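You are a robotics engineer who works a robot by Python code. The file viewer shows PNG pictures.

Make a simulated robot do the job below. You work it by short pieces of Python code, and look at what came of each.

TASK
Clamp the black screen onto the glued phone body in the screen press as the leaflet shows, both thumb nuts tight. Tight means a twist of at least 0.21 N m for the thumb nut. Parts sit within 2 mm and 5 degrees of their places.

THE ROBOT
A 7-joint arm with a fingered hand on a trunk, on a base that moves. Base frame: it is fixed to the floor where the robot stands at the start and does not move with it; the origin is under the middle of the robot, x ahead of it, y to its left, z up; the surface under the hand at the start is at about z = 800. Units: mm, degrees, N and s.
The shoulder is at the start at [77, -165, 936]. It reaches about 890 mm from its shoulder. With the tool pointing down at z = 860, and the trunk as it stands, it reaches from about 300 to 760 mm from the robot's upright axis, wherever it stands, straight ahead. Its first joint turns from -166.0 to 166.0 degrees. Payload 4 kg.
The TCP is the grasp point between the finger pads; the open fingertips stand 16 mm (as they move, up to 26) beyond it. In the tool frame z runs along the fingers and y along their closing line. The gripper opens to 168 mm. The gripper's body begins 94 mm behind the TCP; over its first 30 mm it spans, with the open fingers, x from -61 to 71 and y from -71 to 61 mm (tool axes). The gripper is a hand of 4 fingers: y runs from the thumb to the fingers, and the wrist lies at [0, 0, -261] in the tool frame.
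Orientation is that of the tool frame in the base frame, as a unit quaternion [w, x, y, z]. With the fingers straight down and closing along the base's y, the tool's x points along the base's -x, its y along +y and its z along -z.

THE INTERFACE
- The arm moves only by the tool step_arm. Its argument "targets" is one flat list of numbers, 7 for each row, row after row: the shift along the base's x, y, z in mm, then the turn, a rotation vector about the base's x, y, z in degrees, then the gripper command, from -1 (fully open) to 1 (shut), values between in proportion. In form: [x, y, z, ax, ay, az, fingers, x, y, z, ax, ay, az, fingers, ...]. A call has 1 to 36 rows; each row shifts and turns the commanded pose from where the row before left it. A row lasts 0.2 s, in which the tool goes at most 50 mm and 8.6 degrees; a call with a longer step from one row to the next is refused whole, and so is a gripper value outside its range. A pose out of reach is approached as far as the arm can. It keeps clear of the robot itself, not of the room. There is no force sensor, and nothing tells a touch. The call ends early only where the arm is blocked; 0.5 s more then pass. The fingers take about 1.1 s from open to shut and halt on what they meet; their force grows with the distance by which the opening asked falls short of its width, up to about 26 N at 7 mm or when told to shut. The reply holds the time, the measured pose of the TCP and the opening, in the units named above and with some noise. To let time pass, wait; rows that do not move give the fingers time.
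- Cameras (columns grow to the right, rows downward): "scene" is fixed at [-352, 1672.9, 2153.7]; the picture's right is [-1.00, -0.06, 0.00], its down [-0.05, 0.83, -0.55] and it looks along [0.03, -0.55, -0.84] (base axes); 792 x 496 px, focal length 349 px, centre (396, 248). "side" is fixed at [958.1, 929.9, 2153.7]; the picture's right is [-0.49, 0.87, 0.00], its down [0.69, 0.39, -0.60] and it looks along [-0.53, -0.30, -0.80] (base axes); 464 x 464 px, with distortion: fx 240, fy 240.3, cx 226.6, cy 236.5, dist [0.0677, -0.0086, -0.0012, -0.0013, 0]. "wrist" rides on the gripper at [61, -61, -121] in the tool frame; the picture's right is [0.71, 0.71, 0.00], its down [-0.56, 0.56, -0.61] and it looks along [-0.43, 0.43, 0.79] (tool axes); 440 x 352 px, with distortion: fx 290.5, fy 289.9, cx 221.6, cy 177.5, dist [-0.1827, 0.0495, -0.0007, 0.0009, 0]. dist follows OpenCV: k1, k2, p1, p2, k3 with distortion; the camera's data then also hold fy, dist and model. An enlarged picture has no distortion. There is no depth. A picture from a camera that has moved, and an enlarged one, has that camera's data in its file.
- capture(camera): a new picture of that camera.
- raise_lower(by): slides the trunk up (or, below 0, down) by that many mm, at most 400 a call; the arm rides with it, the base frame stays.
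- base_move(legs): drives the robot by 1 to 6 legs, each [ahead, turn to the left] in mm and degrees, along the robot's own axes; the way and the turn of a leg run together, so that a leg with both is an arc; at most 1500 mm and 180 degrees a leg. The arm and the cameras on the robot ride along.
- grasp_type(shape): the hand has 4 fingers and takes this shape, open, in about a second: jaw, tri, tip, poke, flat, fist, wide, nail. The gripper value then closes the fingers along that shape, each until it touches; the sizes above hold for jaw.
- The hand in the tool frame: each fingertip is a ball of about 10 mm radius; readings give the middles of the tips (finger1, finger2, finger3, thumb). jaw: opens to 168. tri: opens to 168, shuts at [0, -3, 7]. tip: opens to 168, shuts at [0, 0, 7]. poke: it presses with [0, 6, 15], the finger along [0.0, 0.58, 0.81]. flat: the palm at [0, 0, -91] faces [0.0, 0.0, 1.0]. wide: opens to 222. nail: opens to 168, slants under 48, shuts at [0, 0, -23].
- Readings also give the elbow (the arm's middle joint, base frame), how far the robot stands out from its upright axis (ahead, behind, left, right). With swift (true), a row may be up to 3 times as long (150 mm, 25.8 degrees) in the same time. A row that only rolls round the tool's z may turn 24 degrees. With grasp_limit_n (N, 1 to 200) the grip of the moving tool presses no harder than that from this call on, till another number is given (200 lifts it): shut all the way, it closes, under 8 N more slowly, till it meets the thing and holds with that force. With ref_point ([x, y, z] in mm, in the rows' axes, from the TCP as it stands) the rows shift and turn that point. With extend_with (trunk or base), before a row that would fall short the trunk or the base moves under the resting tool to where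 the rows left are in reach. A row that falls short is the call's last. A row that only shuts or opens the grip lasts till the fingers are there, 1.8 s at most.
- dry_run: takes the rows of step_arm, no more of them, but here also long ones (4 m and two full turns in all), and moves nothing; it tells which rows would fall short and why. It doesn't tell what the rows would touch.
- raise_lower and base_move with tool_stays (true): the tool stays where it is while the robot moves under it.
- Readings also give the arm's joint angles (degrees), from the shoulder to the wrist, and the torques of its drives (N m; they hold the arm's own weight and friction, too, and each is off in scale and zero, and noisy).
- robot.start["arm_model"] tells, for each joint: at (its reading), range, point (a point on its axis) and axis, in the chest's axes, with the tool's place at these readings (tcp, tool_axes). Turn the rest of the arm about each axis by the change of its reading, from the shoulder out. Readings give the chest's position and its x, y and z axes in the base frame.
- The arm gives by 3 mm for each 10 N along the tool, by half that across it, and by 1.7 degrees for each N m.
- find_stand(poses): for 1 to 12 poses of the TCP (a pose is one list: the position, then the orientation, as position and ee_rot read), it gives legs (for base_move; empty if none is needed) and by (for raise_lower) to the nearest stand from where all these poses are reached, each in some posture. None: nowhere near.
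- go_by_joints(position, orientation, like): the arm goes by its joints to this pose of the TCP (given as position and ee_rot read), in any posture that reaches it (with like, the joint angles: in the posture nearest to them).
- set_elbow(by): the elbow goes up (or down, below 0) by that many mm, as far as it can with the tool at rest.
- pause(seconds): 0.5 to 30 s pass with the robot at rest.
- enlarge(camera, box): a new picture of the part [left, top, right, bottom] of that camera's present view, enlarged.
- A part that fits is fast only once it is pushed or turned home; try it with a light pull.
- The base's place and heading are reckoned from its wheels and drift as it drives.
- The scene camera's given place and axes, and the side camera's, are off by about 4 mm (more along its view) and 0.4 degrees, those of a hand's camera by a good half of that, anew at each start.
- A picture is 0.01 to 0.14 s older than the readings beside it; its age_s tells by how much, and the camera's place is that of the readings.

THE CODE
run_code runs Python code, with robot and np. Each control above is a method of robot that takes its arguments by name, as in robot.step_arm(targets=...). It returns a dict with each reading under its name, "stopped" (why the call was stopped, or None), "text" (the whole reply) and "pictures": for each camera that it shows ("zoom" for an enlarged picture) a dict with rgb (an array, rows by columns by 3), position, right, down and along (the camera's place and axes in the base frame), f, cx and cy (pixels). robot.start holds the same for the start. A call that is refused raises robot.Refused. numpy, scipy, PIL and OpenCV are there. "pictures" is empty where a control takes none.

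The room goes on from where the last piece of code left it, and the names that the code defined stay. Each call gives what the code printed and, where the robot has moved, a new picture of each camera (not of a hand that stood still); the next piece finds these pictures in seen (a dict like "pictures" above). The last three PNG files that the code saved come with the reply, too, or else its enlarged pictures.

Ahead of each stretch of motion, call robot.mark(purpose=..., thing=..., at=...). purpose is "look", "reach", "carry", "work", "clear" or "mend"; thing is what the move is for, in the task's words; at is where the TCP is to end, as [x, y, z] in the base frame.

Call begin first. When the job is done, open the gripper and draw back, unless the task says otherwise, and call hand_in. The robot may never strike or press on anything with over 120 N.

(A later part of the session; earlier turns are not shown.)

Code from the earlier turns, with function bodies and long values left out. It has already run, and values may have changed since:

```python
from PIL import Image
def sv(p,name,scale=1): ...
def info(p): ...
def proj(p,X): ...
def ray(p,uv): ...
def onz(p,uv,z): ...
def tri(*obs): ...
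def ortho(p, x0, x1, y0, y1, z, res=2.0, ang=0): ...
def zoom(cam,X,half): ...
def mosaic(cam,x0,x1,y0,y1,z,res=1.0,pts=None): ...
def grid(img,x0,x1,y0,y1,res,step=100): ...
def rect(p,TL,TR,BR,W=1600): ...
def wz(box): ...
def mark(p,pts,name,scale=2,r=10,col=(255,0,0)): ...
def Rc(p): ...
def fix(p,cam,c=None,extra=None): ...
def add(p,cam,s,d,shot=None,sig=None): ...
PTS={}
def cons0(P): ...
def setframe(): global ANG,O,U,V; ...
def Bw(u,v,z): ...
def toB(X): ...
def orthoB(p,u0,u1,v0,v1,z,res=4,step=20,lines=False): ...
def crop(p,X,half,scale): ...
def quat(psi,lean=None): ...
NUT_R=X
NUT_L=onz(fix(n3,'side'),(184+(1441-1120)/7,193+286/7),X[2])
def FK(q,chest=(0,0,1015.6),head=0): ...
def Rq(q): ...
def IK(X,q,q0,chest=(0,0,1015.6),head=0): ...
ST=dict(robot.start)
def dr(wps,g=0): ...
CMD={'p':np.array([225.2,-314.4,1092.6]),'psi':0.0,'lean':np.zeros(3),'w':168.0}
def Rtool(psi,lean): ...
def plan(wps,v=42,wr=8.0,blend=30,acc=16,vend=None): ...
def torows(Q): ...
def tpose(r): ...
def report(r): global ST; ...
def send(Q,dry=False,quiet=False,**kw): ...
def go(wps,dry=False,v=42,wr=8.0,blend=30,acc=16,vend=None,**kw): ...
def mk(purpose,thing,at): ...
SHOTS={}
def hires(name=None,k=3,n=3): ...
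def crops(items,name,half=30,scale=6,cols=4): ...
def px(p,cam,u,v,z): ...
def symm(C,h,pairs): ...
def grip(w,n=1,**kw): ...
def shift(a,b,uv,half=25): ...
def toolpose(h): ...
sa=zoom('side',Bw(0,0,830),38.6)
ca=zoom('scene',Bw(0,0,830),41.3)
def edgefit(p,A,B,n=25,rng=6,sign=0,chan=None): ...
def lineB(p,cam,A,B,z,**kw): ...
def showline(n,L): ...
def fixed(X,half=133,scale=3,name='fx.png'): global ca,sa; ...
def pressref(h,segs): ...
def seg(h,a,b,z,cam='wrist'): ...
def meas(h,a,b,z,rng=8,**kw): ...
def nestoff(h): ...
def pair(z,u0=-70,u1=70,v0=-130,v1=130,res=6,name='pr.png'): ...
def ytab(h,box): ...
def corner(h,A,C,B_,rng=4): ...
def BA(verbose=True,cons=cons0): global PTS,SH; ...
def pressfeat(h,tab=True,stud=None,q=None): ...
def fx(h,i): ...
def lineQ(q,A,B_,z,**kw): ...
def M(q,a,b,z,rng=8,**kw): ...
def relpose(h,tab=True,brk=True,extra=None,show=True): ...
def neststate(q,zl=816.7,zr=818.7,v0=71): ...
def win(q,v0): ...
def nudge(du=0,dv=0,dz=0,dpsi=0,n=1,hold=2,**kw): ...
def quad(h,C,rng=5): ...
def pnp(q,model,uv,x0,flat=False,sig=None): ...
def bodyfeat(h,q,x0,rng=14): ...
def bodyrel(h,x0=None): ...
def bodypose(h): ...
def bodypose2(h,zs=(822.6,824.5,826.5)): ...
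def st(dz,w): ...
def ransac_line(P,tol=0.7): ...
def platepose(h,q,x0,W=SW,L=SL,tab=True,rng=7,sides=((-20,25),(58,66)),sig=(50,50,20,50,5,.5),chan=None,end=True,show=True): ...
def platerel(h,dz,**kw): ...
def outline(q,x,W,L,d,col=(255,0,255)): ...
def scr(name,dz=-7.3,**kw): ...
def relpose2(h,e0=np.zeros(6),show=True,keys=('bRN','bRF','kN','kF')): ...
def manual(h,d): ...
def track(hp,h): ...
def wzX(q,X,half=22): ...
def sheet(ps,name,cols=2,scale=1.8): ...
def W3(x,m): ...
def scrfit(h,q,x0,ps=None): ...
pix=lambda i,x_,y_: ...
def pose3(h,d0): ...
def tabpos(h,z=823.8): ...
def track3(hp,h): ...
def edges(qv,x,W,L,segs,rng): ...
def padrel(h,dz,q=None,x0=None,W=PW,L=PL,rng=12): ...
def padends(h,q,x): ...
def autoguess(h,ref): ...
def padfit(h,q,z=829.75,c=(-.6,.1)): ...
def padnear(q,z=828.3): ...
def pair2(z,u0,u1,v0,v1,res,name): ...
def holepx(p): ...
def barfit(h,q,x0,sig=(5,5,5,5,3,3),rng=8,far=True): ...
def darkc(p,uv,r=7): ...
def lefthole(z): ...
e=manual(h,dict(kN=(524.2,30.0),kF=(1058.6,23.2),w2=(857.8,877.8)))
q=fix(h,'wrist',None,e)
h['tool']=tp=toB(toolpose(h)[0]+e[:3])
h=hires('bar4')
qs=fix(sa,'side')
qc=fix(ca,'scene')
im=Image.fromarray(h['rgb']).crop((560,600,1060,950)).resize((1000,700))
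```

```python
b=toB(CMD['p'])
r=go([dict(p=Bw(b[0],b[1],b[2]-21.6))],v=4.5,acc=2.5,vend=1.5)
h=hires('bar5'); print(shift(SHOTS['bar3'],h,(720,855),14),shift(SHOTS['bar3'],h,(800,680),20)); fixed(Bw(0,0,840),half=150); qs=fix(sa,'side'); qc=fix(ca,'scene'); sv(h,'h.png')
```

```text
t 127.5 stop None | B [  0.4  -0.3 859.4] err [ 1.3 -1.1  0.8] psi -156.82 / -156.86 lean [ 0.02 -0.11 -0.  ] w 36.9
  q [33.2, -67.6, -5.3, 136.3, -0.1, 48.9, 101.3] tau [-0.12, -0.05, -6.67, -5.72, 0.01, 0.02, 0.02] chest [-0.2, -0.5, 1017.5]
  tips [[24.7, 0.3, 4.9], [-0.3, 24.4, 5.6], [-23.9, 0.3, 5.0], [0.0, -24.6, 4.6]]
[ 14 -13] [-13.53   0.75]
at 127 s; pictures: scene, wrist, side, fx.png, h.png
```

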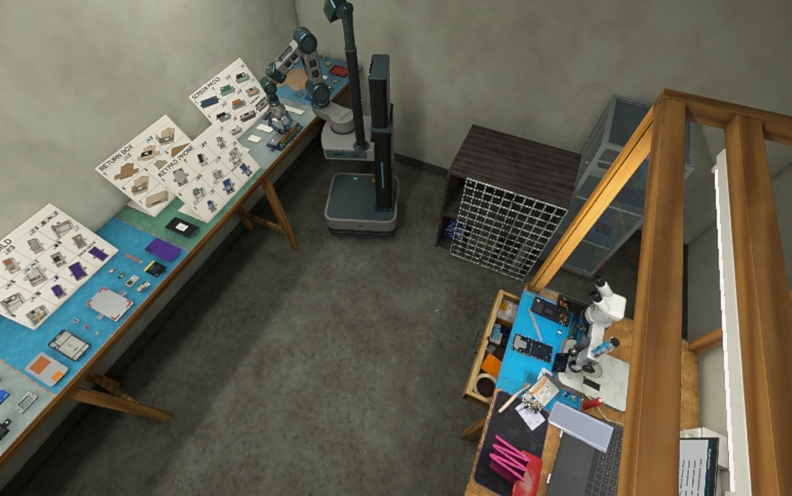

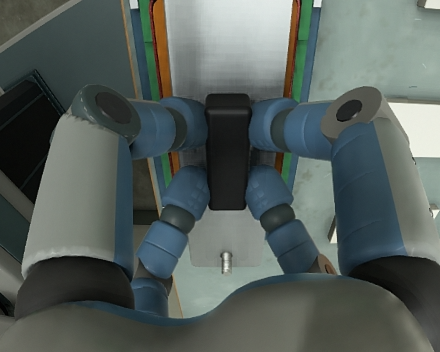

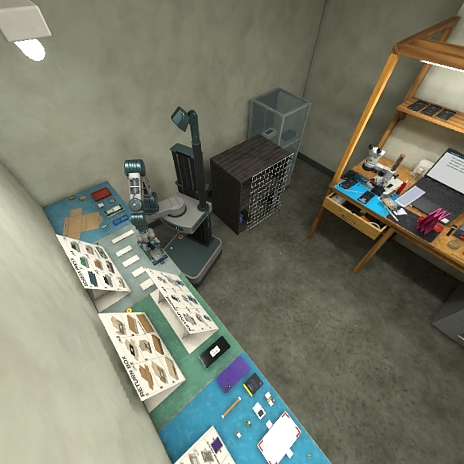

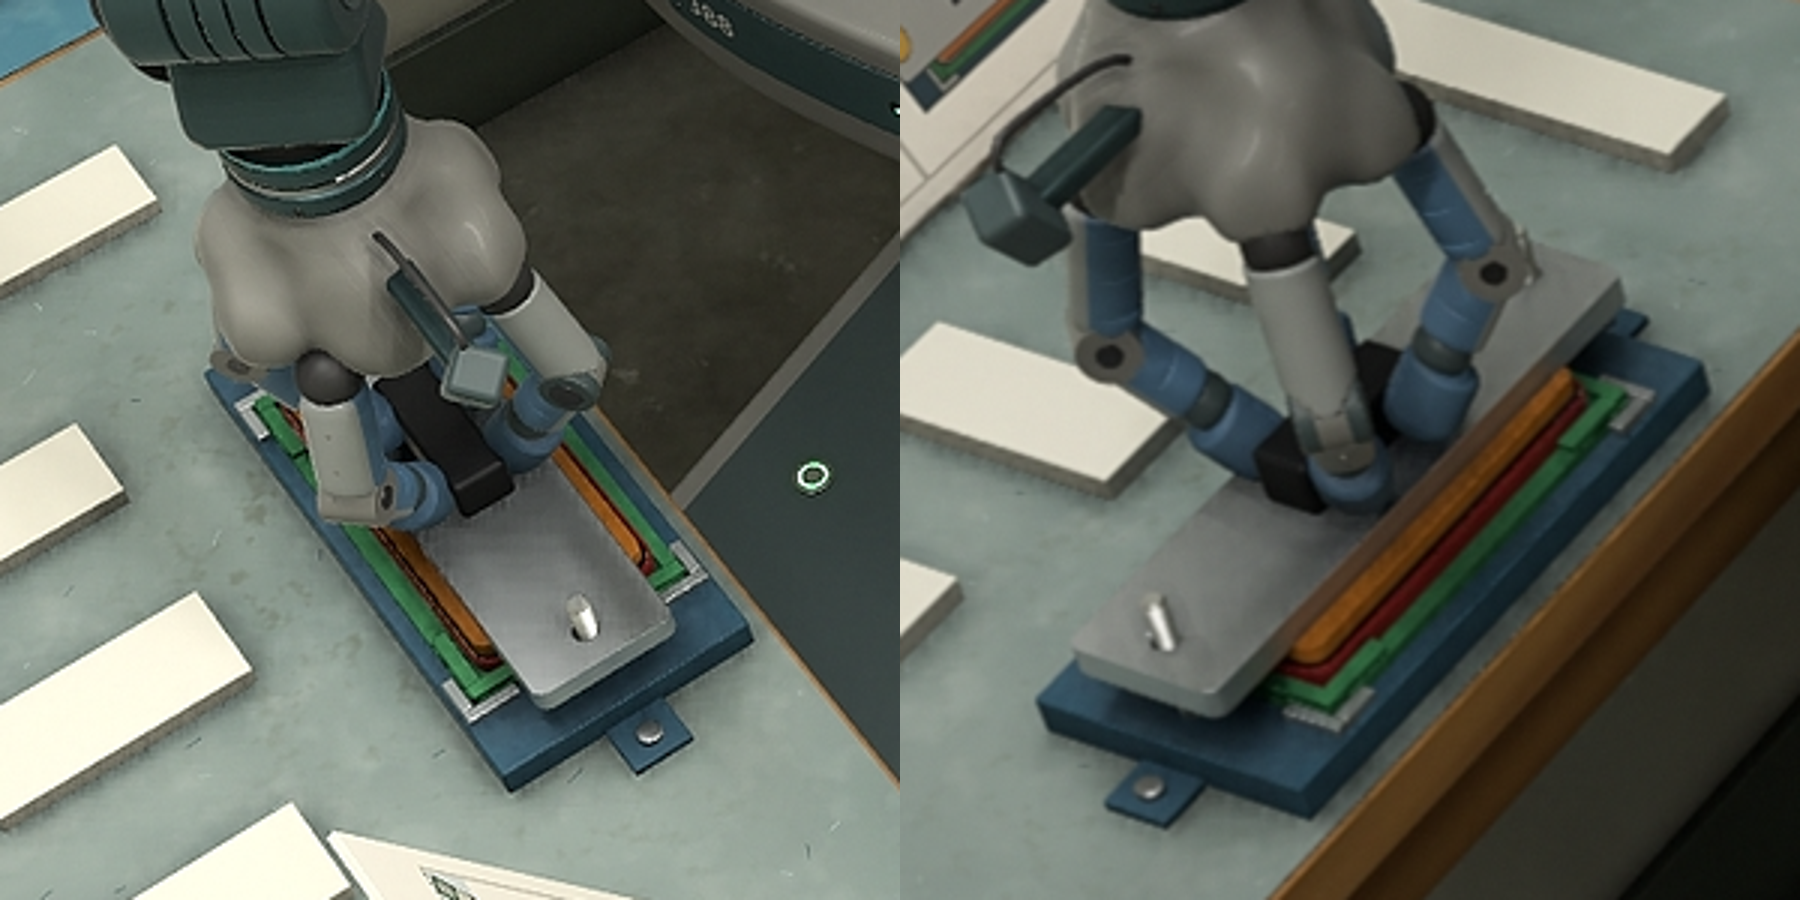

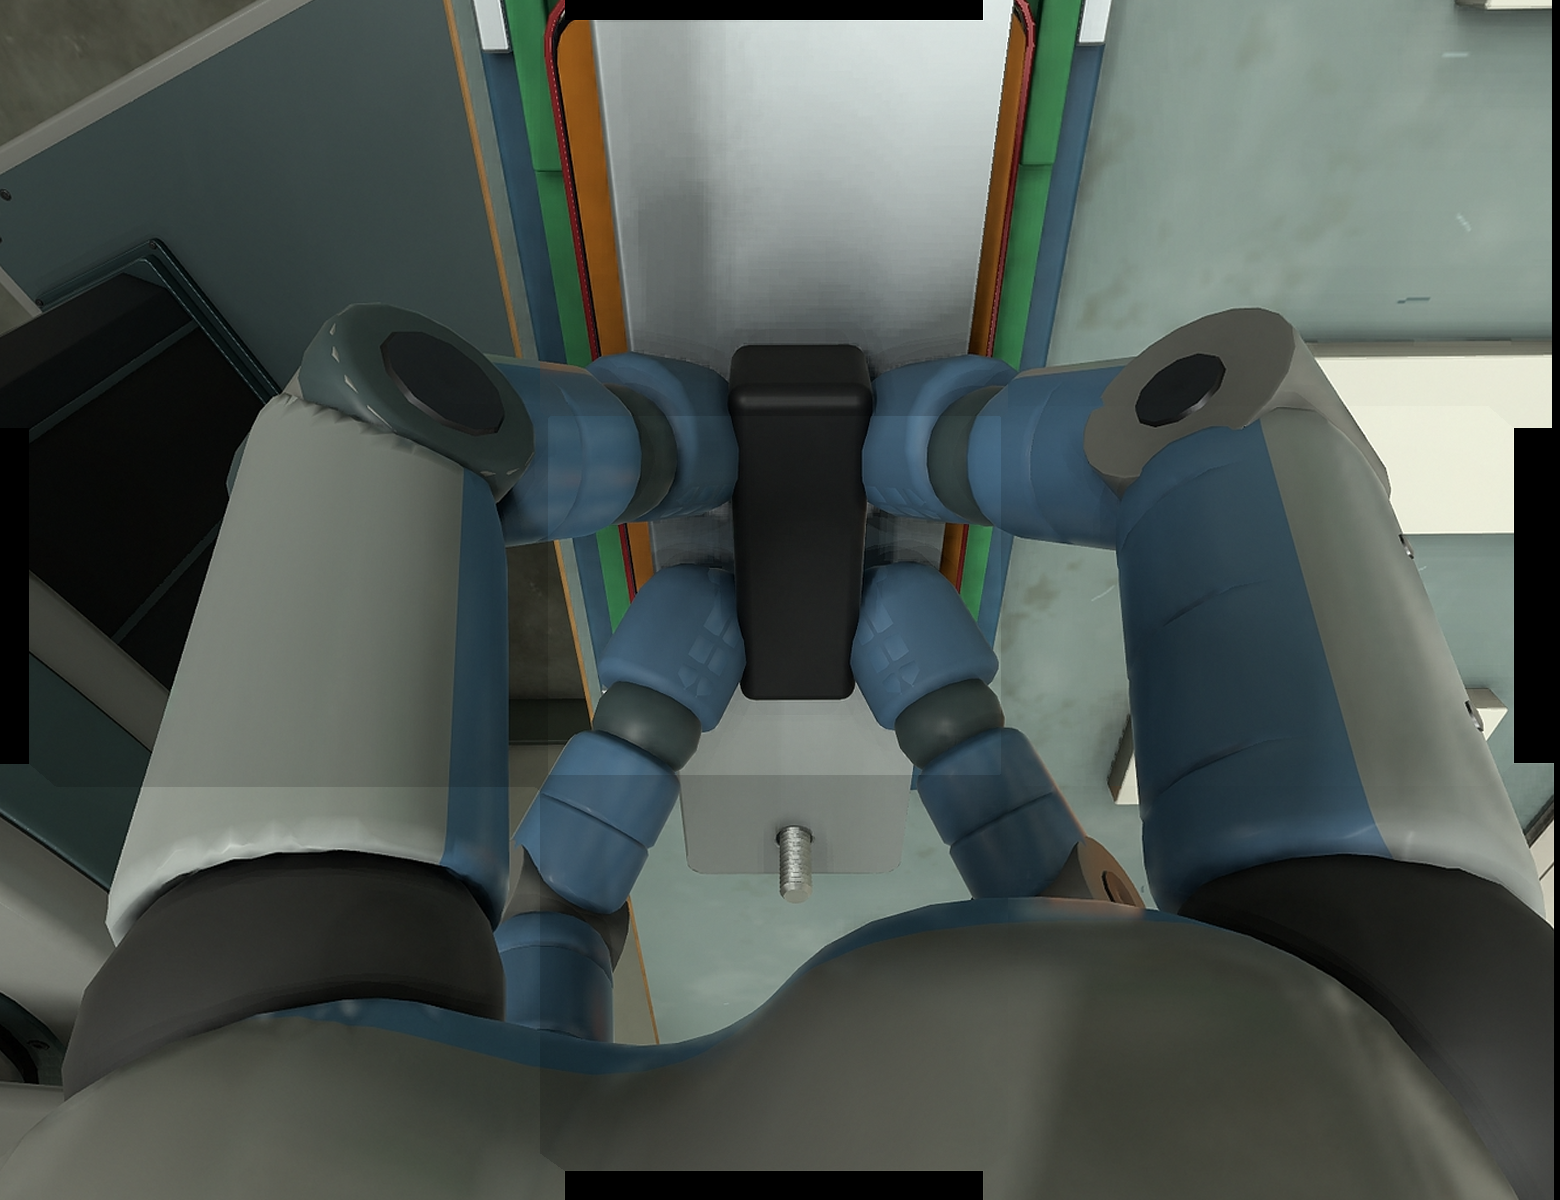

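```python
mk('clear','grey bar',CMD['p']+[0,0,60])
grip(54,n=2)
h=hires('bar6'); sv(h,'h.png',.7)
print(toB(NUT_L),toB(NUT_R))
fixed(Bw(300,292,810),half=200,scale=2,name='fx.png'); sL,cL=sa,ca
fixed(Bw(239,-818,810),half=200,scale=2,name='fx2.png'); sR,cR=sa,ca
```

```text
t 129.0 stop None | B [  0.6  -0.2 857.4] err [ 1.5 -1.  -1.2] psi -156.82 / -156.86 lean [ 0.11  0.02 -0.  ] w 50.2
  q [33.2, -67.5, -5.1, 136.4, -0.1, 48.6, 101.4] tau [-0.38, -0.09, -6.61, -5.54, 0.0, -0.02, -0.03] chest [-0.1, -0.5, 1017.4]
  tips [[26.0, 0.0, 2.9], [-0.5, 25.6, 3.4], [-26.1, -1.1, 3.0], [-0.2, -28.4, 3.8]]
[300.27032789 292.26576787 812.80941499] [ 238.53516777 -818.03489179  812.80941499]
at 129 s; pictures: scene, wrist, side, h.png, fx.png, fx2.png
```

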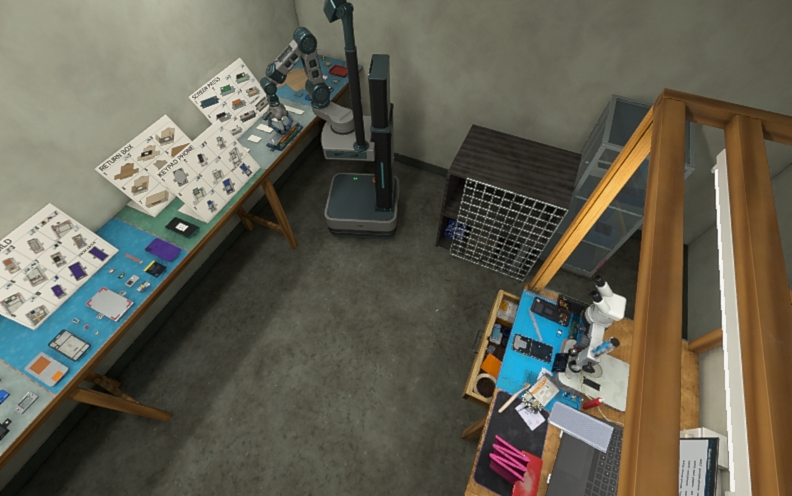

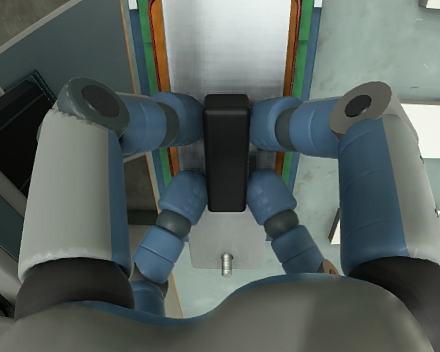

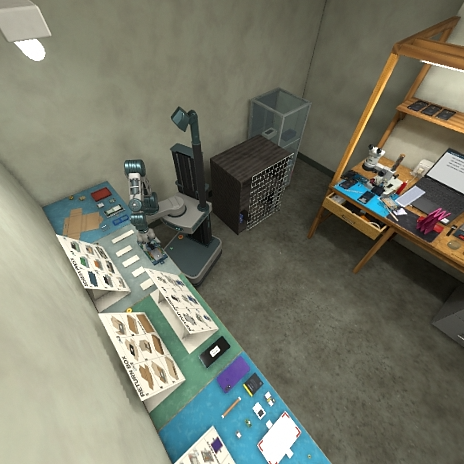

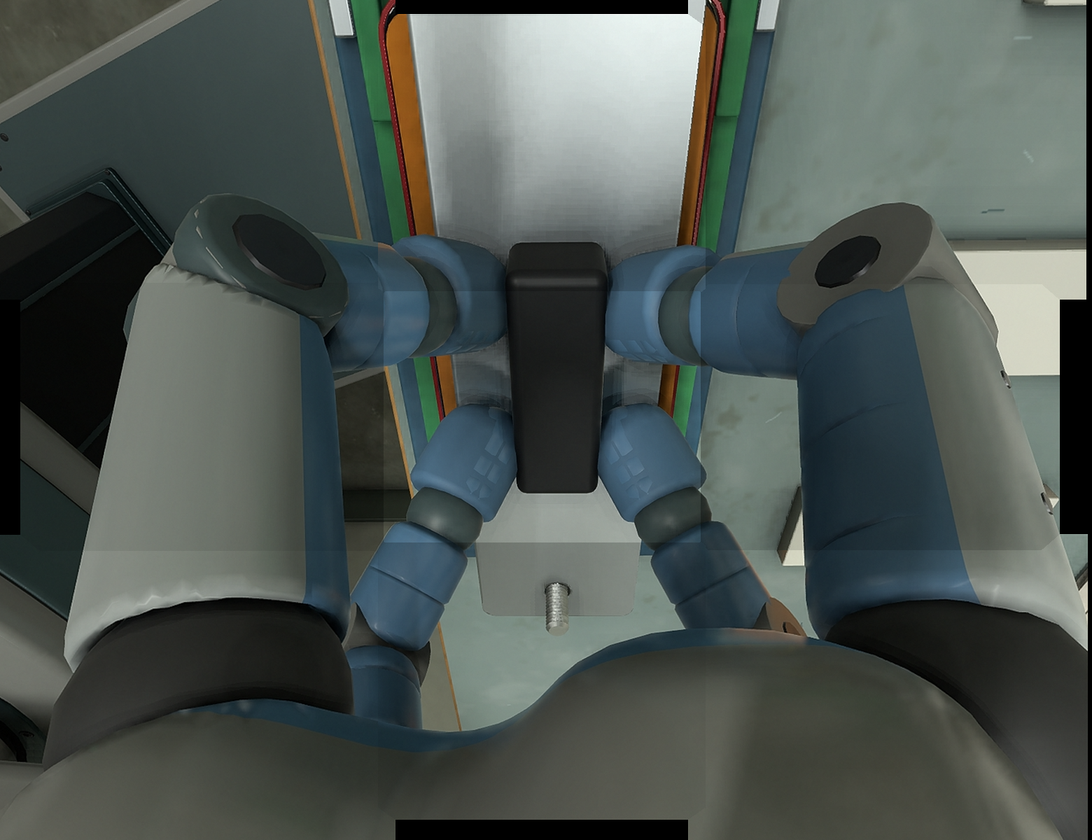

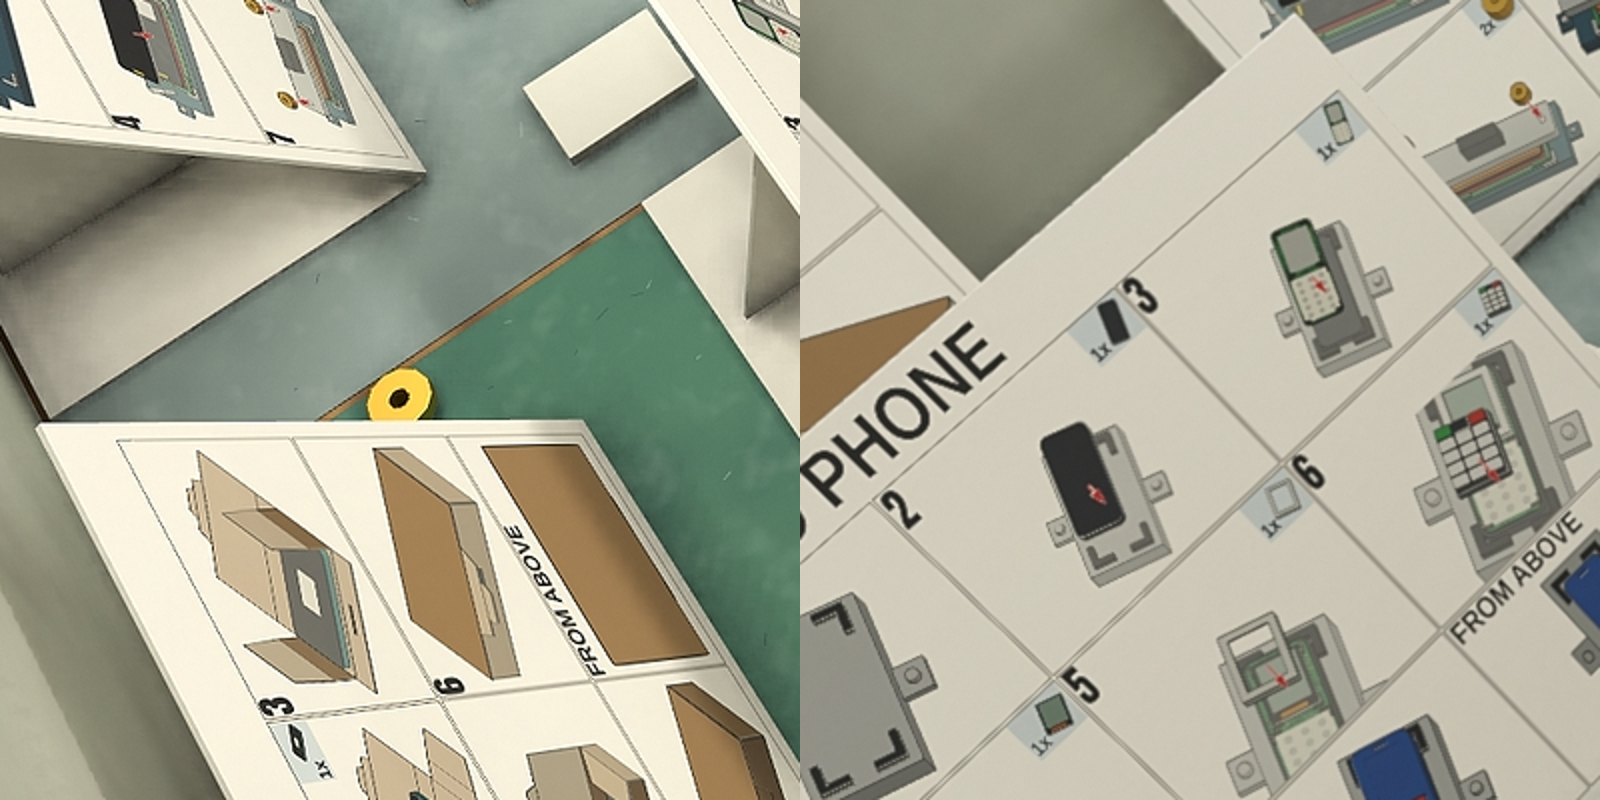

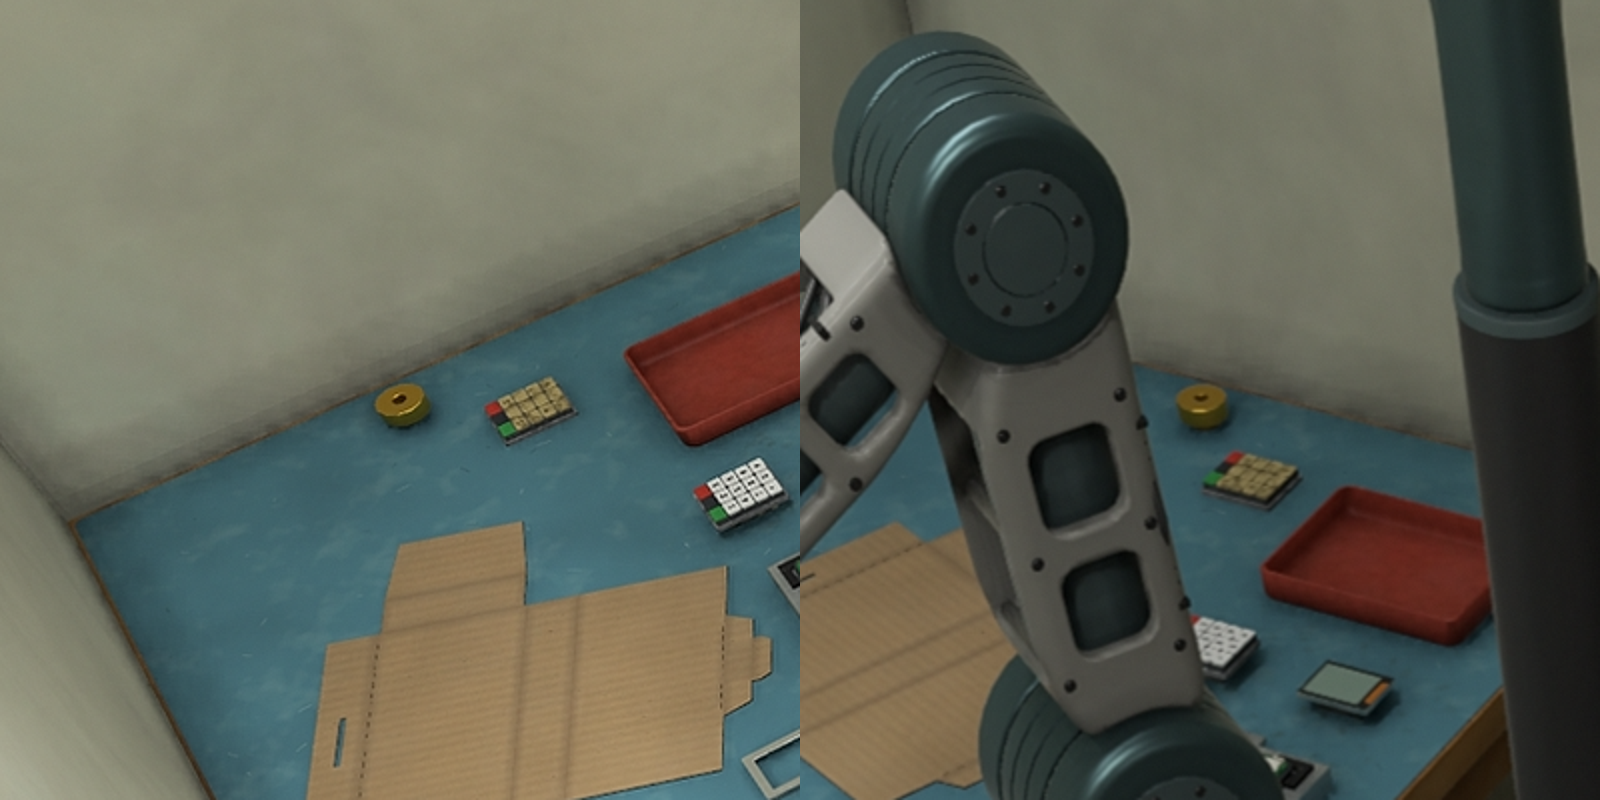

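```python
sW=zoom('side',Bw(280,300,900),75); cW=zoom('scene',Bw(280,350,950),62)
o=Image.new('RGB',(928+1584,992)); o.paste(Image.fromarray(sW['rgb']).resize((928,928),Image.BICUBIC),(0,0)); o.paste(Image.fromarray(cW['rgb']).resize((1584,992),Image.BICUBIC),(928,0)); print(sW['rgb'].shape,cW['rgb'].shape)
sv(sW,'a.png',3); sv(cW,'b.png',2)
```

```text
(464, 464, 3) (496, 792, 3)
at 129 s; pictures: a.png, b.png
```

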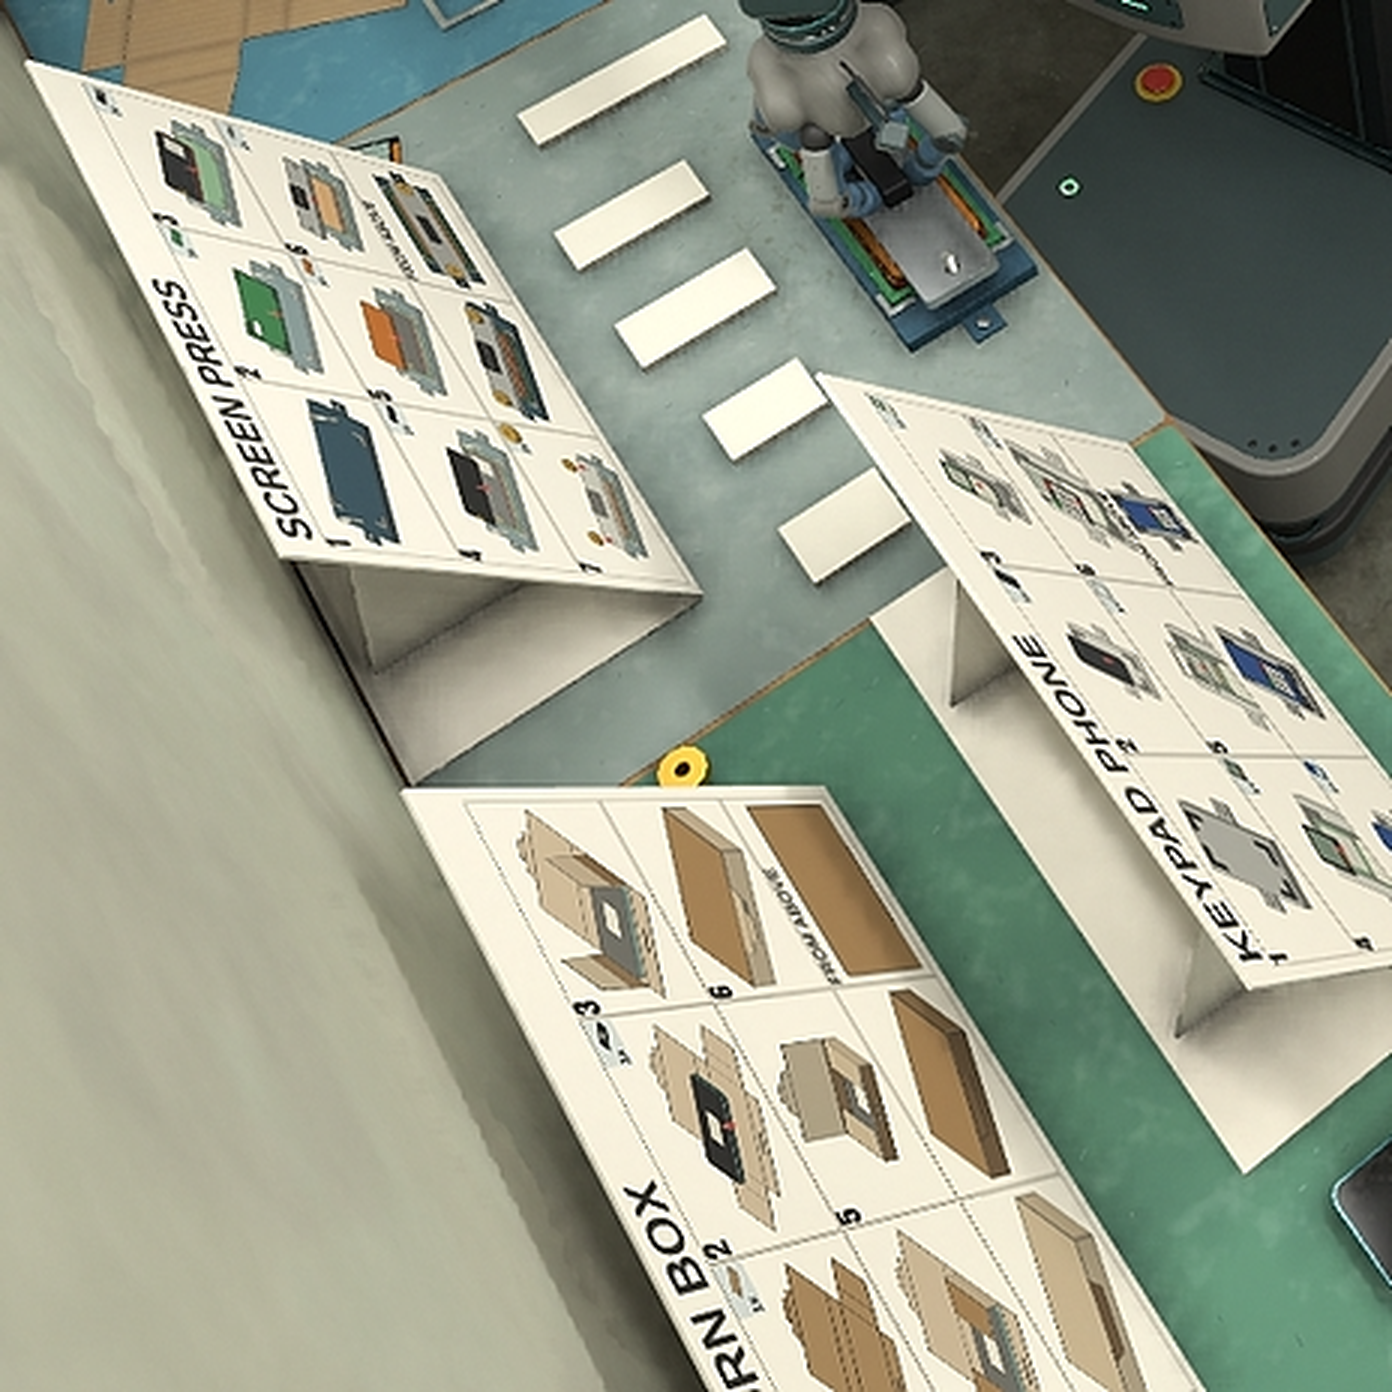

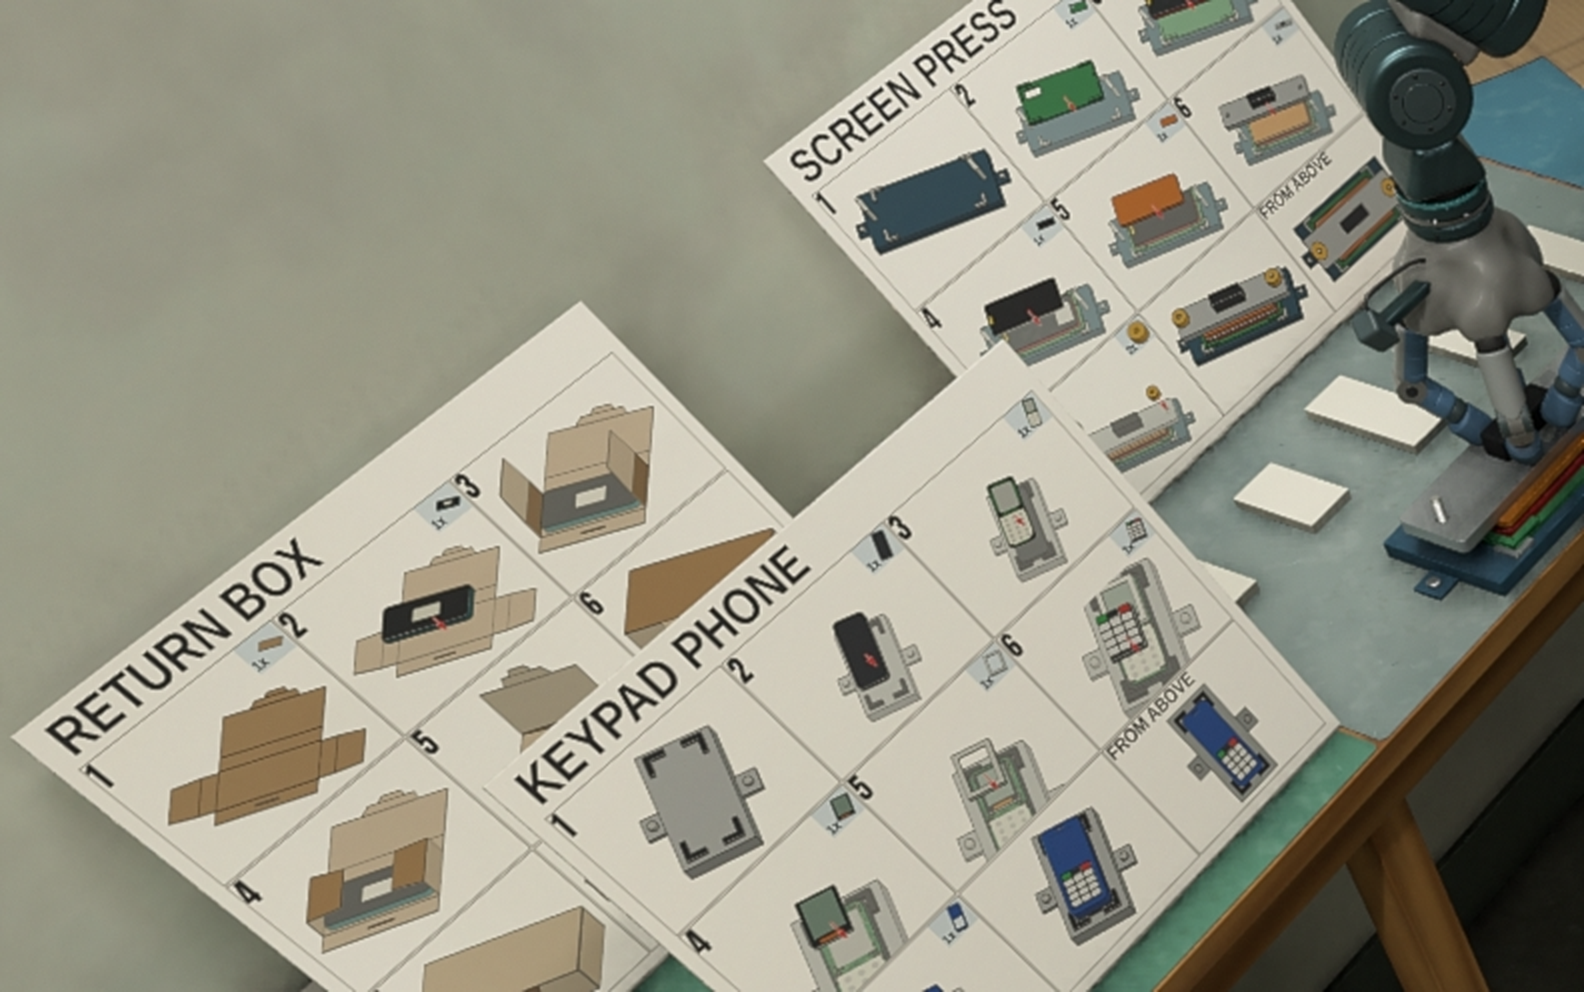

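```python
a=fix(sW,'side'); c=fix(cW,'scene')
def T2(s_,c_):
    X,res=tri((a,np.array(s_)/3),(c,np.array(c_)/2)); return toB(X).round(1),np.round(res,1)
print('return top R',T2((402,791),(581,301)))
print('press top L',T2((281,555),(764,161)))
print('keypad top R',T2((818,375),(1006,340)),'keypad foot R',T2((1132,445),(1340,725)))
for n_,p_ in dict(retfoot=(824,787),pressfoot=(701,595),pressplate=(412,786),keyplate=(870,620),keyfin=(952,706),nut=(683,769),pressfootR=(441,176),strip1=(778,531),strip2=(815,583)).items(): print(n_,[toB(onz(a,np.array(p_)/3,z)).round(1) for z in(800,812)])
print(robot.start['arm_model'])
print(robot.start['text'][:1500])
```

```text
return top R (array([ 389.6,  352. , 1063.5]), array([0.5, 0.5]))
press top L (array([ 389.9,  191.7, 1063.5]), array([0.4, 0.4]))
keypad top R (array([ 124.1,  269.3, 1061.3]), array([0.8, 0.8])) keypad foot R (array([-27.9, 272.6, 804. ]), array([0.2, 0.2]))
retfoot [array([239.6, 349.4, 800. ]), array([239.1, 355.4, 812. ])]
pressfoot [array([241.1, 188. , 800. ]), array([240.7, 195.3, 812. ])]
pressplate [array([431.5, 191.6, 800. ]), array([429.4, 199. , 812. ])]
keyplate [array([166.2, 271.1, 800. ]), array([166.4, 277.7, 812. ])]
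keyfin [array([154.4, 353.6, 800. ]), array([154.7, 359.5, 812. ])]
nut [array([300.4, 285.3, 800. ]), array([299.4, 291.9, 812. ])]
pressfootR [array([ 240.5, -230.1,  800. ]), array([ 240.1, -219. ,  812. ])]
strip1 [array([182.5, 178.5, 800. ]), array([182.6, 186. , 812. ])]
strip2 [array([181.1, 226.4, 800. ]), array([181.2, 233.5, 812. ])]
{'at': [84.05, -38.78, -22.4, 103.15, -0.07, 99.25, -135.21], 'range': [[-164.0, 164.0], [-135.0, 135.0], [-84.0, 118.0], [2.0, 147.0], [-84.0, 84.0], [-115.0, 115.0], [-172.0, 172.0]], 'point': [[60.0, 0.0, -159.7], [77.2, -165.1, -79.7], [77.2, -165.1, 0.1], [30.3, -117.7, 256.3], [173.2, -261.9, 325.7], [225.3, -314.3, 337.8], [225.2, -314.3, 267.8]], 'axis': [[0.0, -0.0001, -1.0], [0.0, -0.0001, -1.0], [0.7104, 0.7038, -0.0001], [0.7104, 0.7038, -0.0001], [0.1131, -0.1142, -0.987], [0.7096, 0.7046, -0.0002], [-0.0002, -0.0002, -1.0]], 'slides': [False, False, False, False, False, False, False], 'tcp': [225.2, -314.4, 77.0], 'tool_axes': [[-1.0, -0.0001, 0.0002], [-0.0001, 1.0, -0.0002], [-0.0002, -0.0002, -1.0]]}
time: 0.0
position: [224.7, -315.1, 1092.3]
ee_rot: [0.0, 0.0, 1.0, 0.0]
width: 167.8
shape: jaw
fingertips: [[93.4, 0.5, 7.2], [0.3, 93.0, 7.0], [-93.4, 0.2, 7.3], [0.3, -93.0, 6.7]]
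joint angles: [84.1, -38.8, -22.4, 103.1, -0.1, 99.2, -135.2]
joint torques: [-0.06, -0.05, -3.46, -6.3, 0.02, 0.01, -0.03]
elbow: [28.3, -118.4, 1272.6]
trunk travel left (down, up): [-500.0, 90.0]
robot x, y, heading: [-1.0, -1.5, 0.1]
stands out: [330.0, 255.0, 267.0, 420.0]
chest position: [0.2, 0.7, 1015.6]
chest axes: [[1.0, 0.0, 0.0], [0.0, 1.0, 0.0001], [0.0, -0.0001, 1.0]]
at 129 s; pictures: none, as the robot has not moved
```

```python
sB=zoom('side',np.array([120,-80,550.]),62); cB=zoom('scene',np.array([120,-100,550.]),85)
sv(sB,'a.png',3); sv(cB,'b.png',2); print(ST['text'])
```

```text
time: 129.0
position: [406.1, 51.4, 857.4]
ee_rot: [-0.001, 0.98, 0.201, 0.0]
width: 50.2
shape: jaw
fingertips: [[26.0, 0.0, 2.9], [-0.5, 25.6, 3.4], [-26.1, -1.1, 3.0], [-0.2, -28.4, 3.8]]
joint angles: [33.2, -67.5, -5.1, 136.4, -0.1, 48.6, 101.4]
joint torques: [-0.38, -0.09, -6.61, -5.54, 0.0, -0.02, -0.03]
elbow: [207.8, -81.6, 1281.4]
joints allow a turn about the tool's z of: [70.0, -270.0]
trunk travel left (down, up): [-500.0, 90.0]
robot x, y, heading: [-1.0, -1.5, 0.1]
stands out: [482.0, 255.0, 267.0, 267.0]
chest position: [-0.1, -0.5, 1017.4]
chest axes: [[1.0, 0.0, -0.0001], [0.0, 1.0, 0.0], [0.0001, 0.0, 1.0]]
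at 129 s; pictures: a.png, b.png
```

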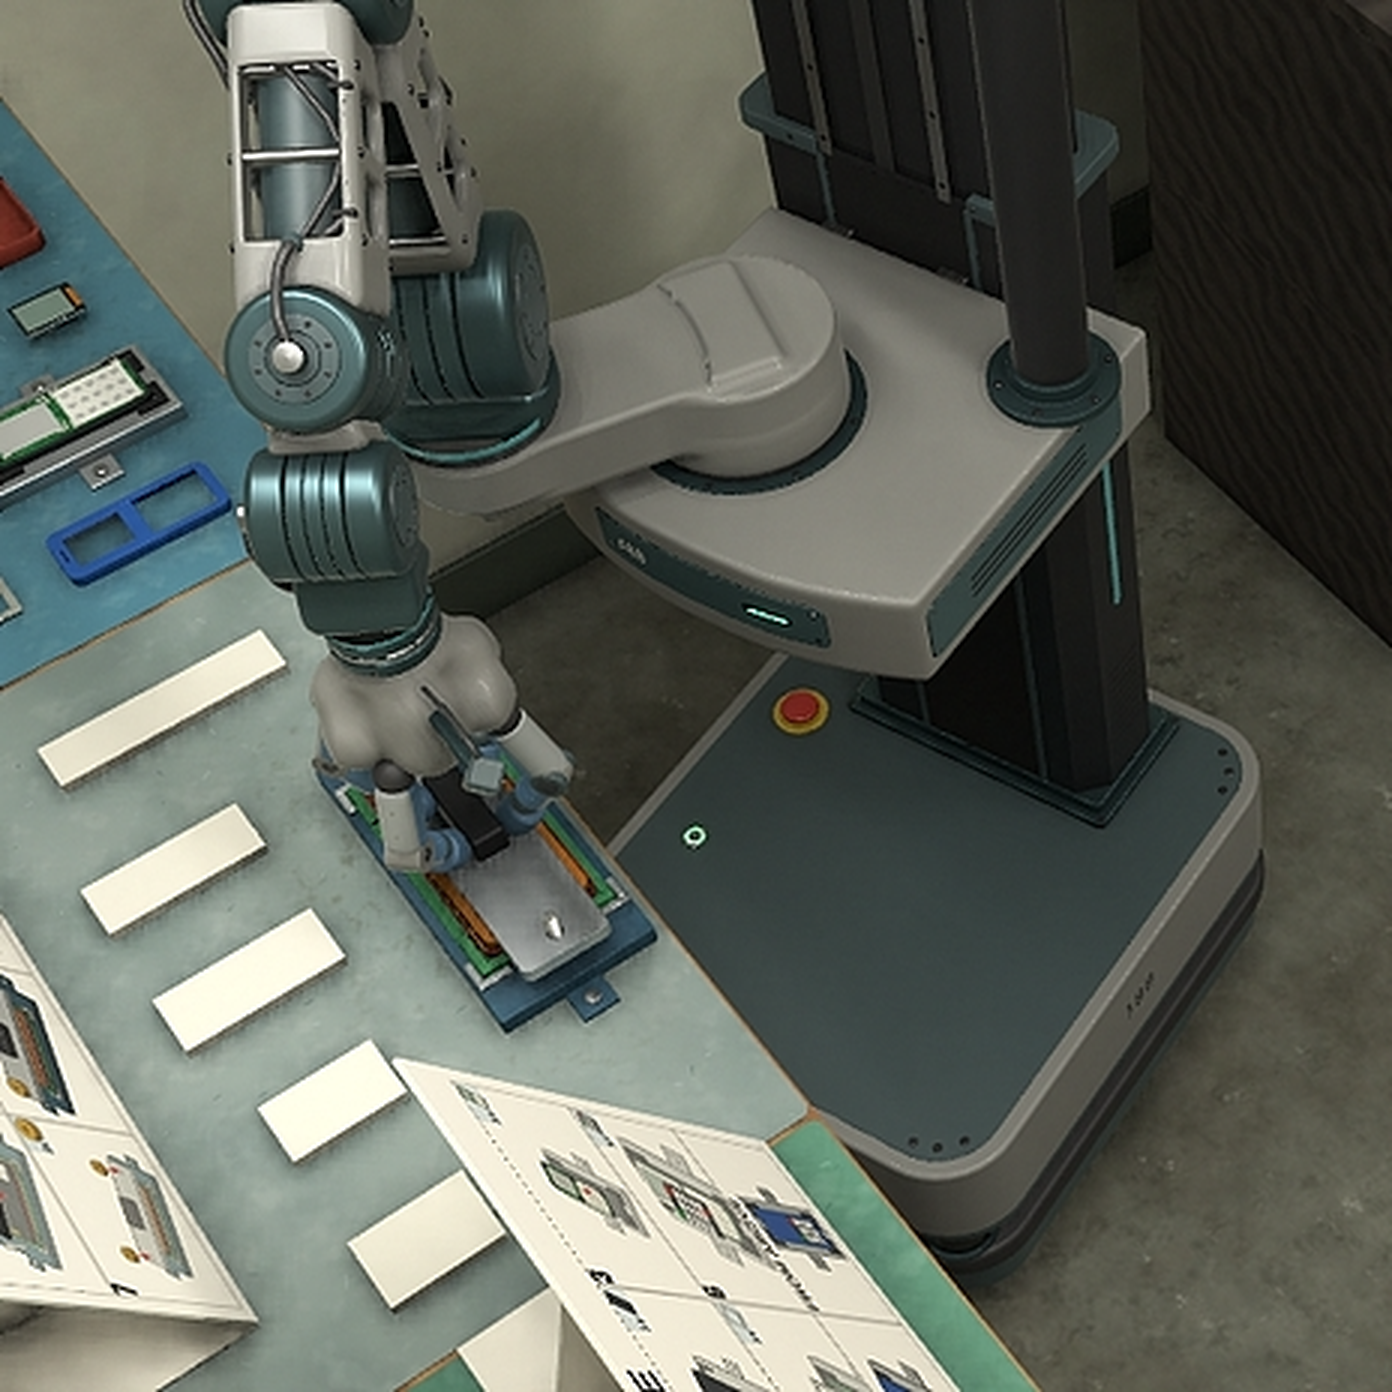

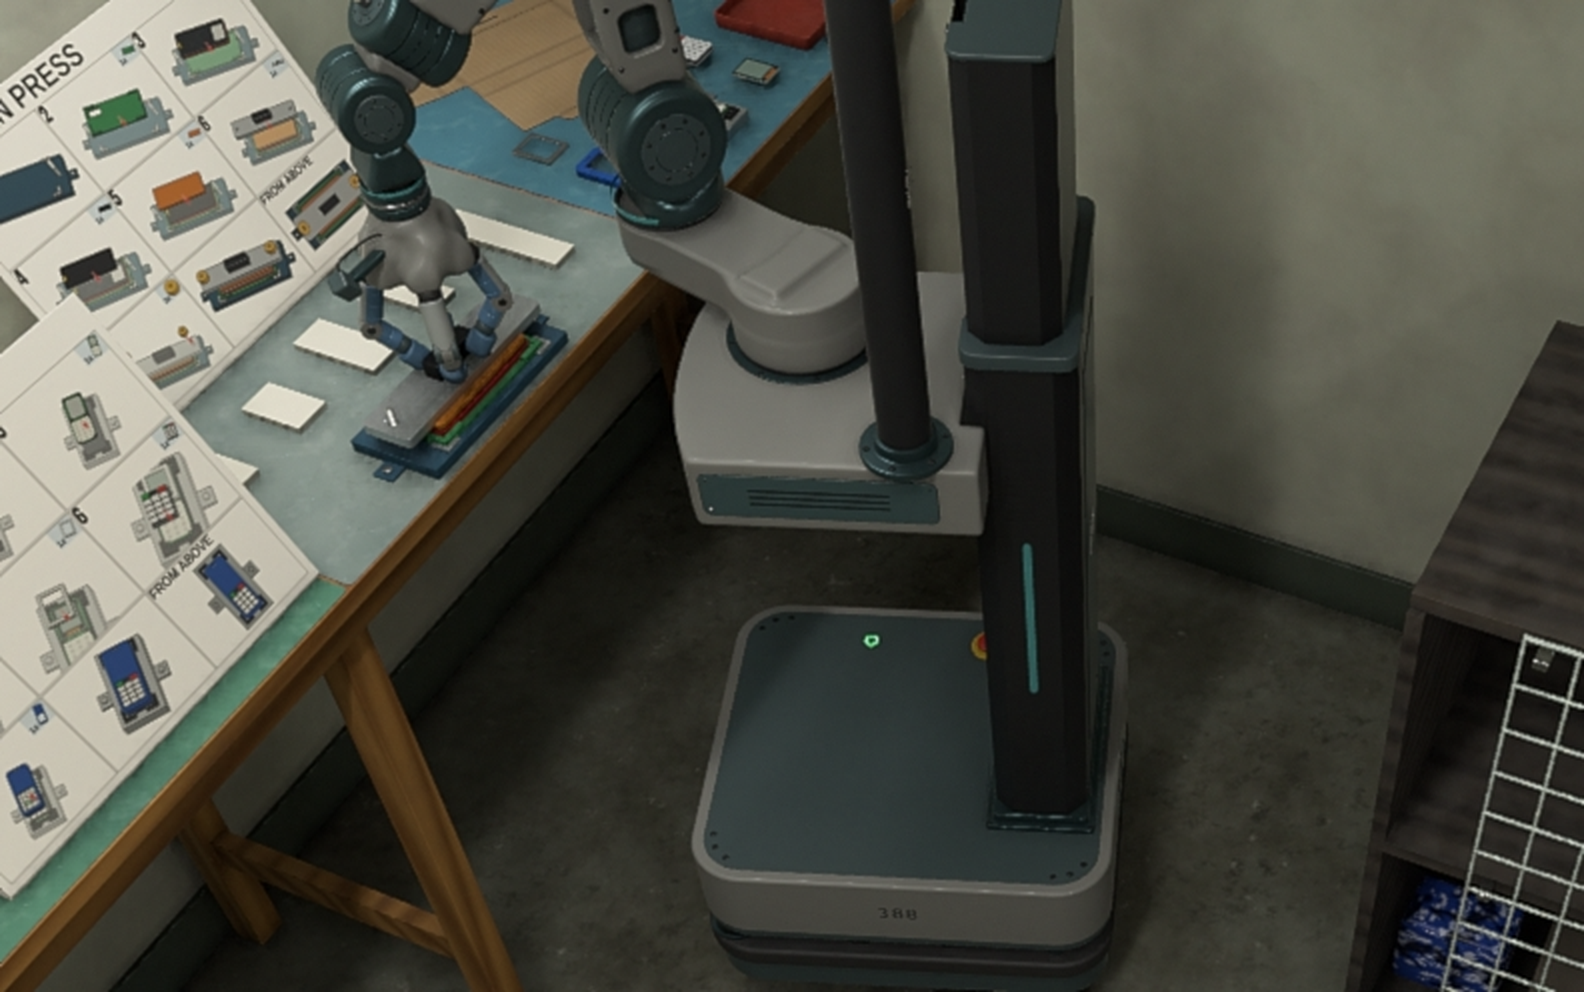

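```python
a=fix(sB,'side'); c=fix(cB,'scene')
def T2b(s_,c_):
    X,res=tri((a,np.array(s_)/3),(c,np.array(c_)/2)); return X.round(0),toB(X).round(0),np.round(res,1)
print('deck front-left top',T2b((922,606),(686,466)))
print('deck front-left bottom',T2b((934,677),(700,524)))
print('deck rear-left top',T2b((1143,330),(981,468)))
print('green led',T2b((694,836),(871,640)))
for n_,cam,p_,zs in[('deck front',c,(674*1.5,400*1.5),(850,)),('deck front2',a,(700,560),(850,)),('deck front3',a,(600,495),(850,)),('deck rear right',a,(770,210),(850,)),('leg foot',c,(500*1.5,1010*1.5),(0,)),('leg back foot',c,(265*1.5,940*1.5),(0,)),('leg top',c,(350*1.5,640*1.5),(740,760)),('right leg',c,(668*1.5,390*1.5),(0,100,200)),('wall base',c,(1110*1.5,535*1.5),(0,)),('wall base2',c,(1400*1.5,625*1.5),(0,)),('cabinet corner',c,(1352*1.5,960*1.5),(0,)),('cabinet top',c,(1415*1.5,595*1.5),(700,750,800)),('back wall',c,(400*1.5,750*1.5),(0,))]:
    print(n_,[(onz(cam,np.array(p_)/3,z).round(0).tolist(),toB(onz(cam,np.array(p_)/3,z)).round(0)[:2].tolist()) for z in zs])
```

```text
deck front-left top (array([145., 197., 847.]), array([-295.,   40.,  847.]), array([1.1, 1.1]))
deck front-left bottom (array([145., 196., 774.]), array([-295.,   39.,  774.]), array([1.1, 1.1]))
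deck rear-left top (array([-132.,  186.,  846.]), array([-550.,  -71.,  846.]), array([2.2, 2.2]))
green led (array([  77., -166.,  250.]), array([-226., -323.,  250.]), array([1.3, 1.3]))
deck front [([172.0, 109.0, 850.0], [-238.0, -32.0])]
deck front2 [([183.0, 54.0, 850.0], [-208.0, -79.0])]
deck front3 [([171.0, -35.0, 850.0], [-187.0, -166.0])]
deck rear right [([-99.0, -99.0, 850.0], [-415.0, -324.0])]
leg foot [([526.0, 268.0, 0.0], [33.0, 245.0])]
leg back foot [([859.0, 177.0, 0.0], [377.0, 282.0])]
leg top [([464.0, 337.0, 740.0], [-49.0, 287.0]), ([453.0, 356.0, 760.0], [-67.0, 301.0])]
right leg [([527.0, -932.0, 0.0], [473.0, -872.0]), ([487.0, -811.0, 100.0], [391.0, -774.0]), ([446.0, -690.0, 200.0], [309.0, -676.0])]
wall base [([-200.0, -643.0, 0.0], [-310.0, -868.0])]
wall base2 [([-634.0, -480.0, 0.0], [-774.0, -875.0])]
cabinet corner [([-563.0, 125.0, 0.0], [-928.0, -286.0])]
cabinet top [([-558.0, 177.0, 700.0], [-943.0, -235.0]), ([-551.0, 228.0, 750.0], [-955.0, -185.0]), ([-544.0, 280.0, 800.0], [-967.0, -135.0])]
back wall [([765.0, -157.0, 0.0], [411.0, -63.0])]
at 129 s; pictures: none, as the robot has not moved
```

```python
def onv(p,uv,v):
    o,d=ray(p,uv); oB=toB(o); dB=np.array([d@U,d@V,d[2]]); return oB+dB*(v-oB[1])/dB[1]
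for uv in[(350,640),(430,830),(495,985),(200,810),(265,940),(235,850),(440,930)]: print(uv,onv(c,np.array(uv)/2,282).round(0))
for v in(-600,-660,-720,-780): print(v,[onv(c,np.array(uv)/2,v).round(0)[[0,2]].tolist() for uv in[(660,305),(670,390)]])
c2=zoom('scene',Bw(50,-650,350),40); s2=zoom('side',Bw(-50,-650,300),40); c3=zoom('scene',Bw(50,280,300),50)
o=Image.new('RGB',(792*2,496+600)); o.paste(Image.fromarray(np.clip(c2['rgb']*1.8,0,255).astype(np.uint8)),(0,0)); o.paste(Image.fromarray(c3['rgb']),(792,0)); o.paste(Image.fromarray(np.clip(s2['rgb']*1.5,0,255).astype(np.uint8)).resize((600,600)),(0,496)); 
o.paste(Image.fromarray(robot.start['pictures']['wrist']['rgb']).resize((750,600)),(792,496)); o.save('a.png')
```

```text
(350, 640) [-43. 282. 732.]
(430, 830) [-35. 282. 440.]
(495, 985) [-28. 282. 141.]
(200, 810) [352. 282. 278.]
(265, 940) [377. 282.  -0.]
(235, 850) [329. 282. 214.]
(440, 930) [ 25. 282. 223.]
-600 [[225.0, 424.0], [241.0, 279.0]]
-660 [[275.0, 367.0], [291.0, 218.0]]
-720 [[325.0, 310.0], [342.0, 157.0]]
-780 [[375.0, 254.0], [392.0, 95.0]]
at 129 s; pictures: a.png
```

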